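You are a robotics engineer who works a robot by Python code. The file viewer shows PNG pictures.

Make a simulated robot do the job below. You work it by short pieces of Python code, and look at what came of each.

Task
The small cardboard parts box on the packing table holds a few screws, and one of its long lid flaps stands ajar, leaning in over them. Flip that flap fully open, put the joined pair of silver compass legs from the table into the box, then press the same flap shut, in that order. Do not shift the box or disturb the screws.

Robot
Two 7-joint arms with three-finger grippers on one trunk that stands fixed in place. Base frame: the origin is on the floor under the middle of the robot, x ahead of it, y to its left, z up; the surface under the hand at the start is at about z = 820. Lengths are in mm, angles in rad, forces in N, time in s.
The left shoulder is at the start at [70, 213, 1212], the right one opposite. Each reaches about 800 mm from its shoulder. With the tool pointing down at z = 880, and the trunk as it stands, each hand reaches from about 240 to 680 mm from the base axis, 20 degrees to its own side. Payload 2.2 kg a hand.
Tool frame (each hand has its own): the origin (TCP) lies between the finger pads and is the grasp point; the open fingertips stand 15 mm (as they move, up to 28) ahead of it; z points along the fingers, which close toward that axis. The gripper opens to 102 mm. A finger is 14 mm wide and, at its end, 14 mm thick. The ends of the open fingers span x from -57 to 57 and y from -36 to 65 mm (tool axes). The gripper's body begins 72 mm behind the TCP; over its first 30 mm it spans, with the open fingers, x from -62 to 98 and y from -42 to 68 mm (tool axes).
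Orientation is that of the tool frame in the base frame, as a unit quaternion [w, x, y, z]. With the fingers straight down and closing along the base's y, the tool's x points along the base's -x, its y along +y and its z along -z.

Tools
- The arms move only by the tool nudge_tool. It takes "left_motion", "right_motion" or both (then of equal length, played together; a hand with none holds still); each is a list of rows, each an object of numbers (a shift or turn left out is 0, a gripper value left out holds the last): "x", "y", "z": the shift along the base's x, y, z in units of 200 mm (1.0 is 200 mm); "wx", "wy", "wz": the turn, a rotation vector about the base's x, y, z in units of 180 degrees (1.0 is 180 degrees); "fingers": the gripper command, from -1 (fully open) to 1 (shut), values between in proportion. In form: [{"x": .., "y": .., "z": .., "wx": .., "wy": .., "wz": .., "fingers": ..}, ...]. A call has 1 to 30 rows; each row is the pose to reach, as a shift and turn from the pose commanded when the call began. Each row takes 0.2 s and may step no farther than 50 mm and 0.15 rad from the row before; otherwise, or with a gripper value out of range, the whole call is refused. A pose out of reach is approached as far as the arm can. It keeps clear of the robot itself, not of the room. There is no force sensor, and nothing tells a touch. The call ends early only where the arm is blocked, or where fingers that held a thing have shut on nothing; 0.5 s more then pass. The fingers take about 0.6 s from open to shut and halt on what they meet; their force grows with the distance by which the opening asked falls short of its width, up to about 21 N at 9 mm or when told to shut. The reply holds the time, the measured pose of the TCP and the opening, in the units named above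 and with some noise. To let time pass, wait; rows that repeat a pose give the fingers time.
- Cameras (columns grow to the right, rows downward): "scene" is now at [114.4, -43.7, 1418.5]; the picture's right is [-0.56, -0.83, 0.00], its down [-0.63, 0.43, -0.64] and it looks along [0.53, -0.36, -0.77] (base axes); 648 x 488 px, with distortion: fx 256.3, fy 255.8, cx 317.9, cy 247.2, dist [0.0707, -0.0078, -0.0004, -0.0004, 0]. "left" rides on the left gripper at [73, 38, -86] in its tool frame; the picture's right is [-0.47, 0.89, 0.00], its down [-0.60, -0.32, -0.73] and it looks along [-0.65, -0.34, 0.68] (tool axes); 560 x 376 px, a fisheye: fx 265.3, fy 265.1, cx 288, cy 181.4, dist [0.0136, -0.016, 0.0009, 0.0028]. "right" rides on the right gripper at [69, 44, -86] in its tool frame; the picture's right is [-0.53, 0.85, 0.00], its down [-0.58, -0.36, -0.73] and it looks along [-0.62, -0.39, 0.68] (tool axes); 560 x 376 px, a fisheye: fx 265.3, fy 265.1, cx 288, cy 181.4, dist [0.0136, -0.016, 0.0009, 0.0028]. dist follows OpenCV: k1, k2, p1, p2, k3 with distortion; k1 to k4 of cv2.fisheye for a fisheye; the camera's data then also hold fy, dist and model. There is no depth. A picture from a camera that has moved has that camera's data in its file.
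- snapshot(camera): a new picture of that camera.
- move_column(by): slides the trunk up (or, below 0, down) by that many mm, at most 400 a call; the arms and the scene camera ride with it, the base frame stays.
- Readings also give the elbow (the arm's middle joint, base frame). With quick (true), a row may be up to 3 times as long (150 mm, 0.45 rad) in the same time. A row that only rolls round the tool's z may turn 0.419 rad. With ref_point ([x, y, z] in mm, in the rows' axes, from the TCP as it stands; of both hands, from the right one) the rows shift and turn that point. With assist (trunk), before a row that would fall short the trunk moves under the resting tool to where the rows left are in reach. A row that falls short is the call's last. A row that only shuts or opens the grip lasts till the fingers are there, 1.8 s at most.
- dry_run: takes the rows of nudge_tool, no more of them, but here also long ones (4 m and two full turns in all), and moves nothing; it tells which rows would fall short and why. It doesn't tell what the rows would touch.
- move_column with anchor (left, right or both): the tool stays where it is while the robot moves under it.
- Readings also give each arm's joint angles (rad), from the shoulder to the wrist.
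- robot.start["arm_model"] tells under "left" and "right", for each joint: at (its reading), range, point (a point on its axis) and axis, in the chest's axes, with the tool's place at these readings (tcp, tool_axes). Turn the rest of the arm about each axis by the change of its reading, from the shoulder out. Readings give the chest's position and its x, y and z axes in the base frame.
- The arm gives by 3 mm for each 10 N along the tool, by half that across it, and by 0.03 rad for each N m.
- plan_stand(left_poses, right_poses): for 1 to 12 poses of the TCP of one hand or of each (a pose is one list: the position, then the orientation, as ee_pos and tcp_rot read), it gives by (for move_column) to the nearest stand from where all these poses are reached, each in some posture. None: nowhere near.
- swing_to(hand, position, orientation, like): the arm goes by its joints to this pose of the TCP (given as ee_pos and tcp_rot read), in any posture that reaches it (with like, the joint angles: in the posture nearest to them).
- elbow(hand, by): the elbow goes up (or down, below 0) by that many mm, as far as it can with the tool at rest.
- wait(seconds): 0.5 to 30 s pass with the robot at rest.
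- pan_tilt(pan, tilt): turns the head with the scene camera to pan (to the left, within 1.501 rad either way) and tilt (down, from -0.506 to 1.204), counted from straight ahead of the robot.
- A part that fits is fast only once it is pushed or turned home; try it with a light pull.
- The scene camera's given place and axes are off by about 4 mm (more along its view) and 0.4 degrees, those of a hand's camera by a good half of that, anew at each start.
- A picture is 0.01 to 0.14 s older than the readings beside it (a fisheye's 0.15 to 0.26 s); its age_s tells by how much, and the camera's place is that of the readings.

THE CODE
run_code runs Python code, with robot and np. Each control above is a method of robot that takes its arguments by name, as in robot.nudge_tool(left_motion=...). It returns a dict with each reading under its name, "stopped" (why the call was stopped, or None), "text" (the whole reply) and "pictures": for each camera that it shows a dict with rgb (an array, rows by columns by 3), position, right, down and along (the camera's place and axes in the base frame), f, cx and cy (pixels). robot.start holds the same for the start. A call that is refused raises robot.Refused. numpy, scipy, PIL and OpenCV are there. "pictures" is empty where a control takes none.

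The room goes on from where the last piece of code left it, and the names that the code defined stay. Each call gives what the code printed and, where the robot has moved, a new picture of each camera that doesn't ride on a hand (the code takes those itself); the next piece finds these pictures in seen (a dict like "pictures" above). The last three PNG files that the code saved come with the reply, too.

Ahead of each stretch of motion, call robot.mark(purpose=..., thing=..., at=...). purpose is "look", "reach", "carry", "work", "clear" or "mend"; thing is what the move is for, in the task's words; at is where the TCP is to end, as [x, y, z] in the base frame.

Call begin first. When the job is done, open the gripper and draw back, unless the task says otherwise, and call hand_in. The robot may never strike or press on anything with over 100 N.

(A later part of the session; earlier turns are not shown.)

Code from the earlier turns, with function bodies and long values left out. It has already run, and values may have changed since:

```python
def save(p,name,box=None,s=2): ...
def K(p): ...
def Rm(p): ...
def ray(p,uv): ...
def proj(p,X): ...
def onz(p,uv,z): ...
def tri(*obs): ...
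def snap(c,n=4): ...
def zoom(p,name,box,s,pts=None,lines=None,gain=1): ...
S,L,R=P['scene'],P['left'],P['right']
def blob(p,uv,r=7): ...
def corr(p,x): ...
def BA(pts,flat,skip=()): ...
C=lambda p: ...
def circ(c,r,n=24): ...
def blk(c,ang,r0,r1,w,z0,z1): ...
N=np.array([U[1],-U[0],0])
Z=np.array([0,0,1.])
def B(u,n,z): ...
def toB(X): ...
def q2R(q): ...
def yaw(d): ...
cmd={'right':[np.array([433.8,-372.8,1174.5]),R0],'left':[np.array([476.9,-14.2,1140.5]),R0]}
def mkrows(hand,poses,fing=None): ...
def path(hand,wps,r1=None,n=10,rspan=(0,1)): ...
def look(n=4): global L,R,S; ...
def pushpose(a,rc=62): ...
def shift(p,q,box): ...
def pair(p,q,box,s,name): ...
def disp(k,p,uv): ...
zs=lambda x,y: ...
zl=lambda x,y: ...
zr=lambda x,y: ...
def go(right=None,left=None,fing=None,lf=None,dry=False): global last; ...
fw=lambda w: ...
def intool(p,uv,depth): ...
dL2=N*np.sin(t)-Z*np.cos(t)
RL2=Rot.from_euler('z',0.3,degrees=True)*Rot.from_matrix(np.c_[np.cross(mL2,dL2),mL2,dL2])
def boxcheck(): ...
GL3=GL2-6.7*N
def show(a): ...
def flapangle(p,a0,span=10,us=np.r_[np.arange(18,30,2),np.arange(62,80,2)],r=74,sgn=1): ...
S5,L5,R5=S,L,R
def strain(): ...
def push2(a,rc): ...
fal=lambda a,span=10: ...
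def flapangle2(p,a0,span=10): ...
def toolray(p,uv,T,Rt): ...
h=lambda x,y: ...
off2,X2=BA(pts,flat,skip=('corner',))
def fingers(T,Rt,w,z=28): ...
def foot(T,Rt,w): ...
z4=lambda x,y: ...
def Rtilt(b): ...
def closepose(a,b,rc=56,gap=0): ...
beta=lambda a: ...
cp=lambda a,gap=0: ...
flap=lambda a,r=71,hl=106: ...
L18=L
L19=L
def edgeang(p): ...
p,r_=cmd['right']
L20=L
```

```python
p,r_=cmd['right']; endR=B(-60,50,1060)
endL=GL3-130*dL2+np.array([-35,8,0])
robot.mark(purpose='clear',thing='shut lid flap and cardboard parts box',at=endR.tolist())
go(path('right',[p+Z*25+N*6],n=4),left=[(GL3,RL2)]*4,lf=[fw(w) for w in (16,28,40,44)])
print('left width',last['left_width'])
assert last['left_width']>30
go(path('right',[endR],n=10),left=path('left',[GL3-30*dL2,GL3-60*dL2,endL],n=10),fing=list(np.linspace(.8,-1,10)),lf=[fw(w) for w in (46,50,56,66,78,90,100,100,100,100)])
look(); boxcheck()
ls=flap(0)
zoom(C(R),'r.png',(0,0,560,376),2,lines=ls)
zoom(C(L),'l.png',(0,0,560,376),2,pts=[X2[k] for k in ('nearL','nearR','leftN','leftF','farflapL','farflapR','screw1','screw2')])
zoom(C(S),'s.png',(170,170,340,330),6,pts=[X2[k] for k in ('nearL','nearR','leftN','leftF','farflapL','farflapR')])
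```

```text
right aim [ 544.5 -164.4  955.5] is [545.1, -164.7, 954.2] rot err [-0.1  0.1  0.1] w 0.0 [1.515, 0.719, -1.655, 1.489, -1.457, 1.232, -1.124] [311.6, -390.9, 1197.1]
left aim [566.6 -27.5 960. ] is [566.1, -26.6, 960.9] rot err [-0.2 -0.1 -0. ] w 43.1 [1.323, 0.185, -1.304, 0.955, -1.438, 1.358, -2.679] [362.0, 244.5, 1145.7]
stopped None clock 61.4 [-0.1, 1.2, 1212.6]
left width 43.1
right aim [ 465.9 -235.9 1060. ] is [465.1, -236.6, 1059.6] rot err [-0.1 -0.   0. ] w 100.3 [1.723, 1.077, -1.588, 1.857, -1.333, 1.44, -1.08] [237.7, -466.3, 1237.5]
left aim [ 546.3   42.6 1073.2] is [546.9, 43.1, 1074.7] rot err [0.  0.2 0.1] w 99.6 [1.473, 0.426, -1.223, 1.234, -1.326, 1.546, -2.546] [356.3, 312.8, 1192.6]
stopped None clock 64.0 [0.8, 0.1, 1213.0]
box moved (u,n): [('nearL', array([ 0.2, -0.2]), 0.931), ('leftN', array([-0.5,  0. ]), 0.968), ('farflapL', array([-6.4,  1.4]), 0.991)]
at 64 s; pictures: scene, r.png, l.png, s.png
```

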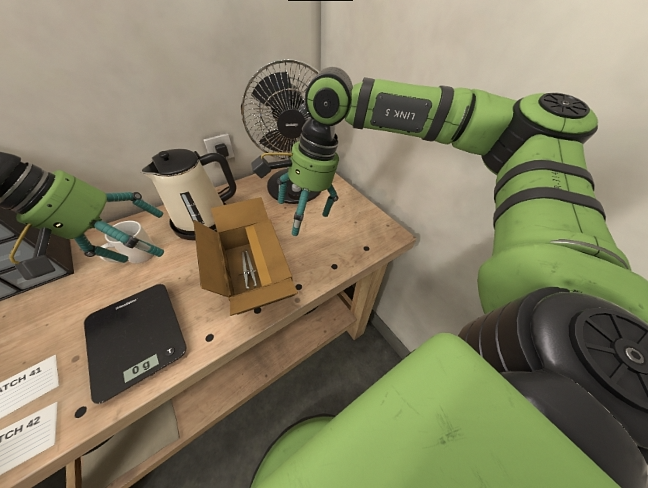

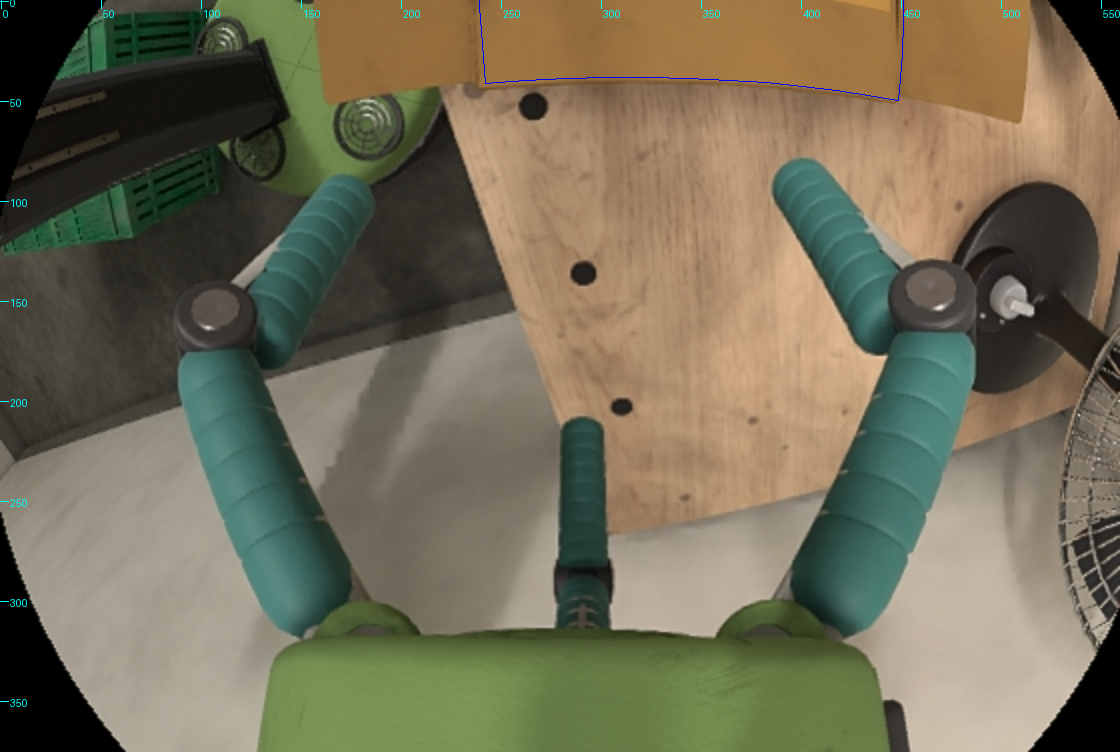

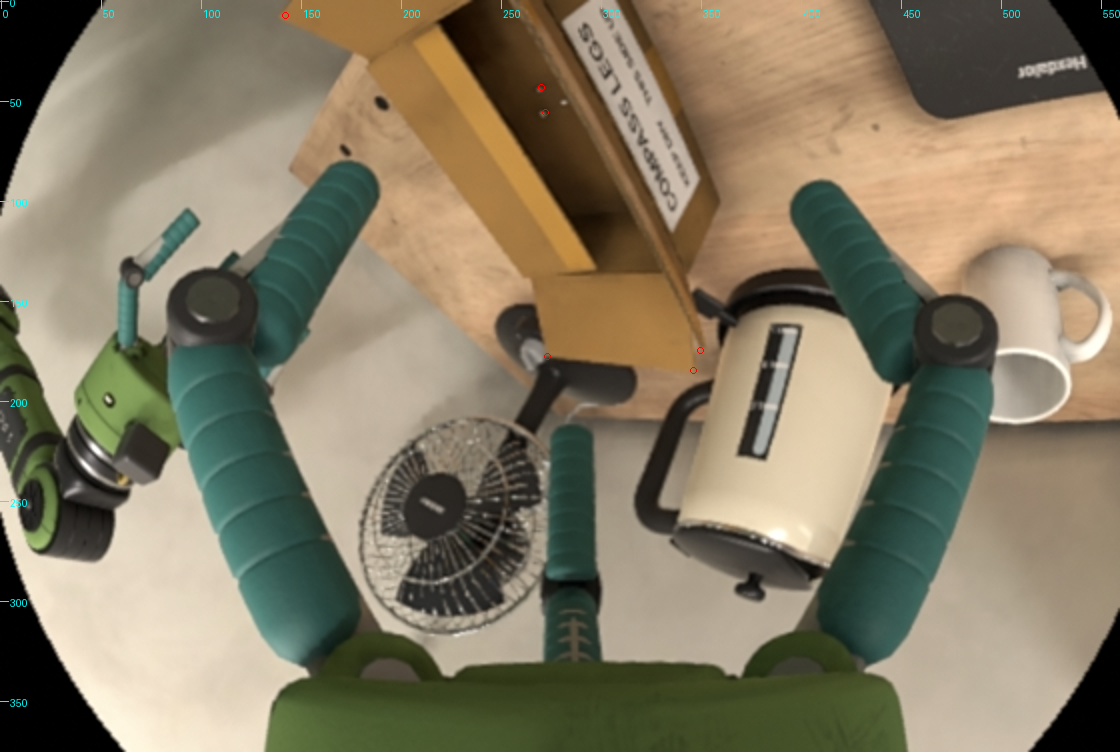

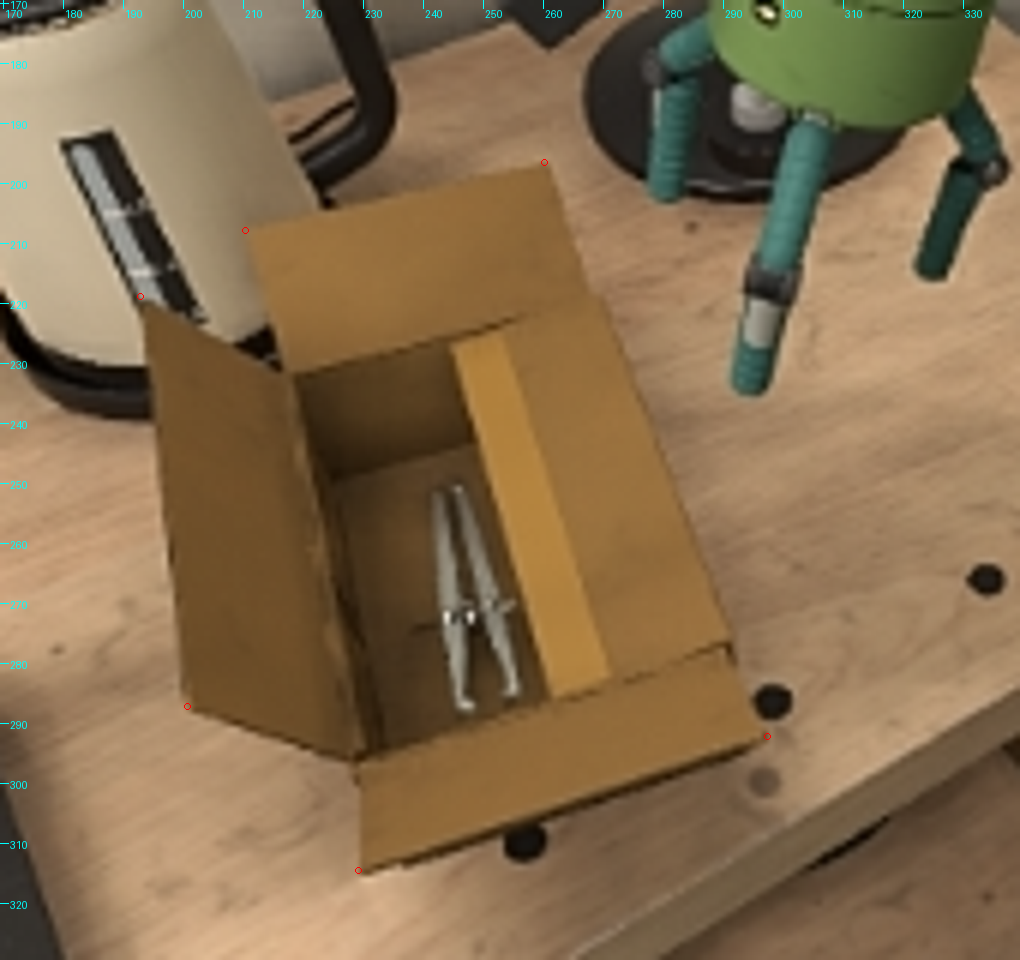

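Request:
hand_in()

```text
Handed in.
```

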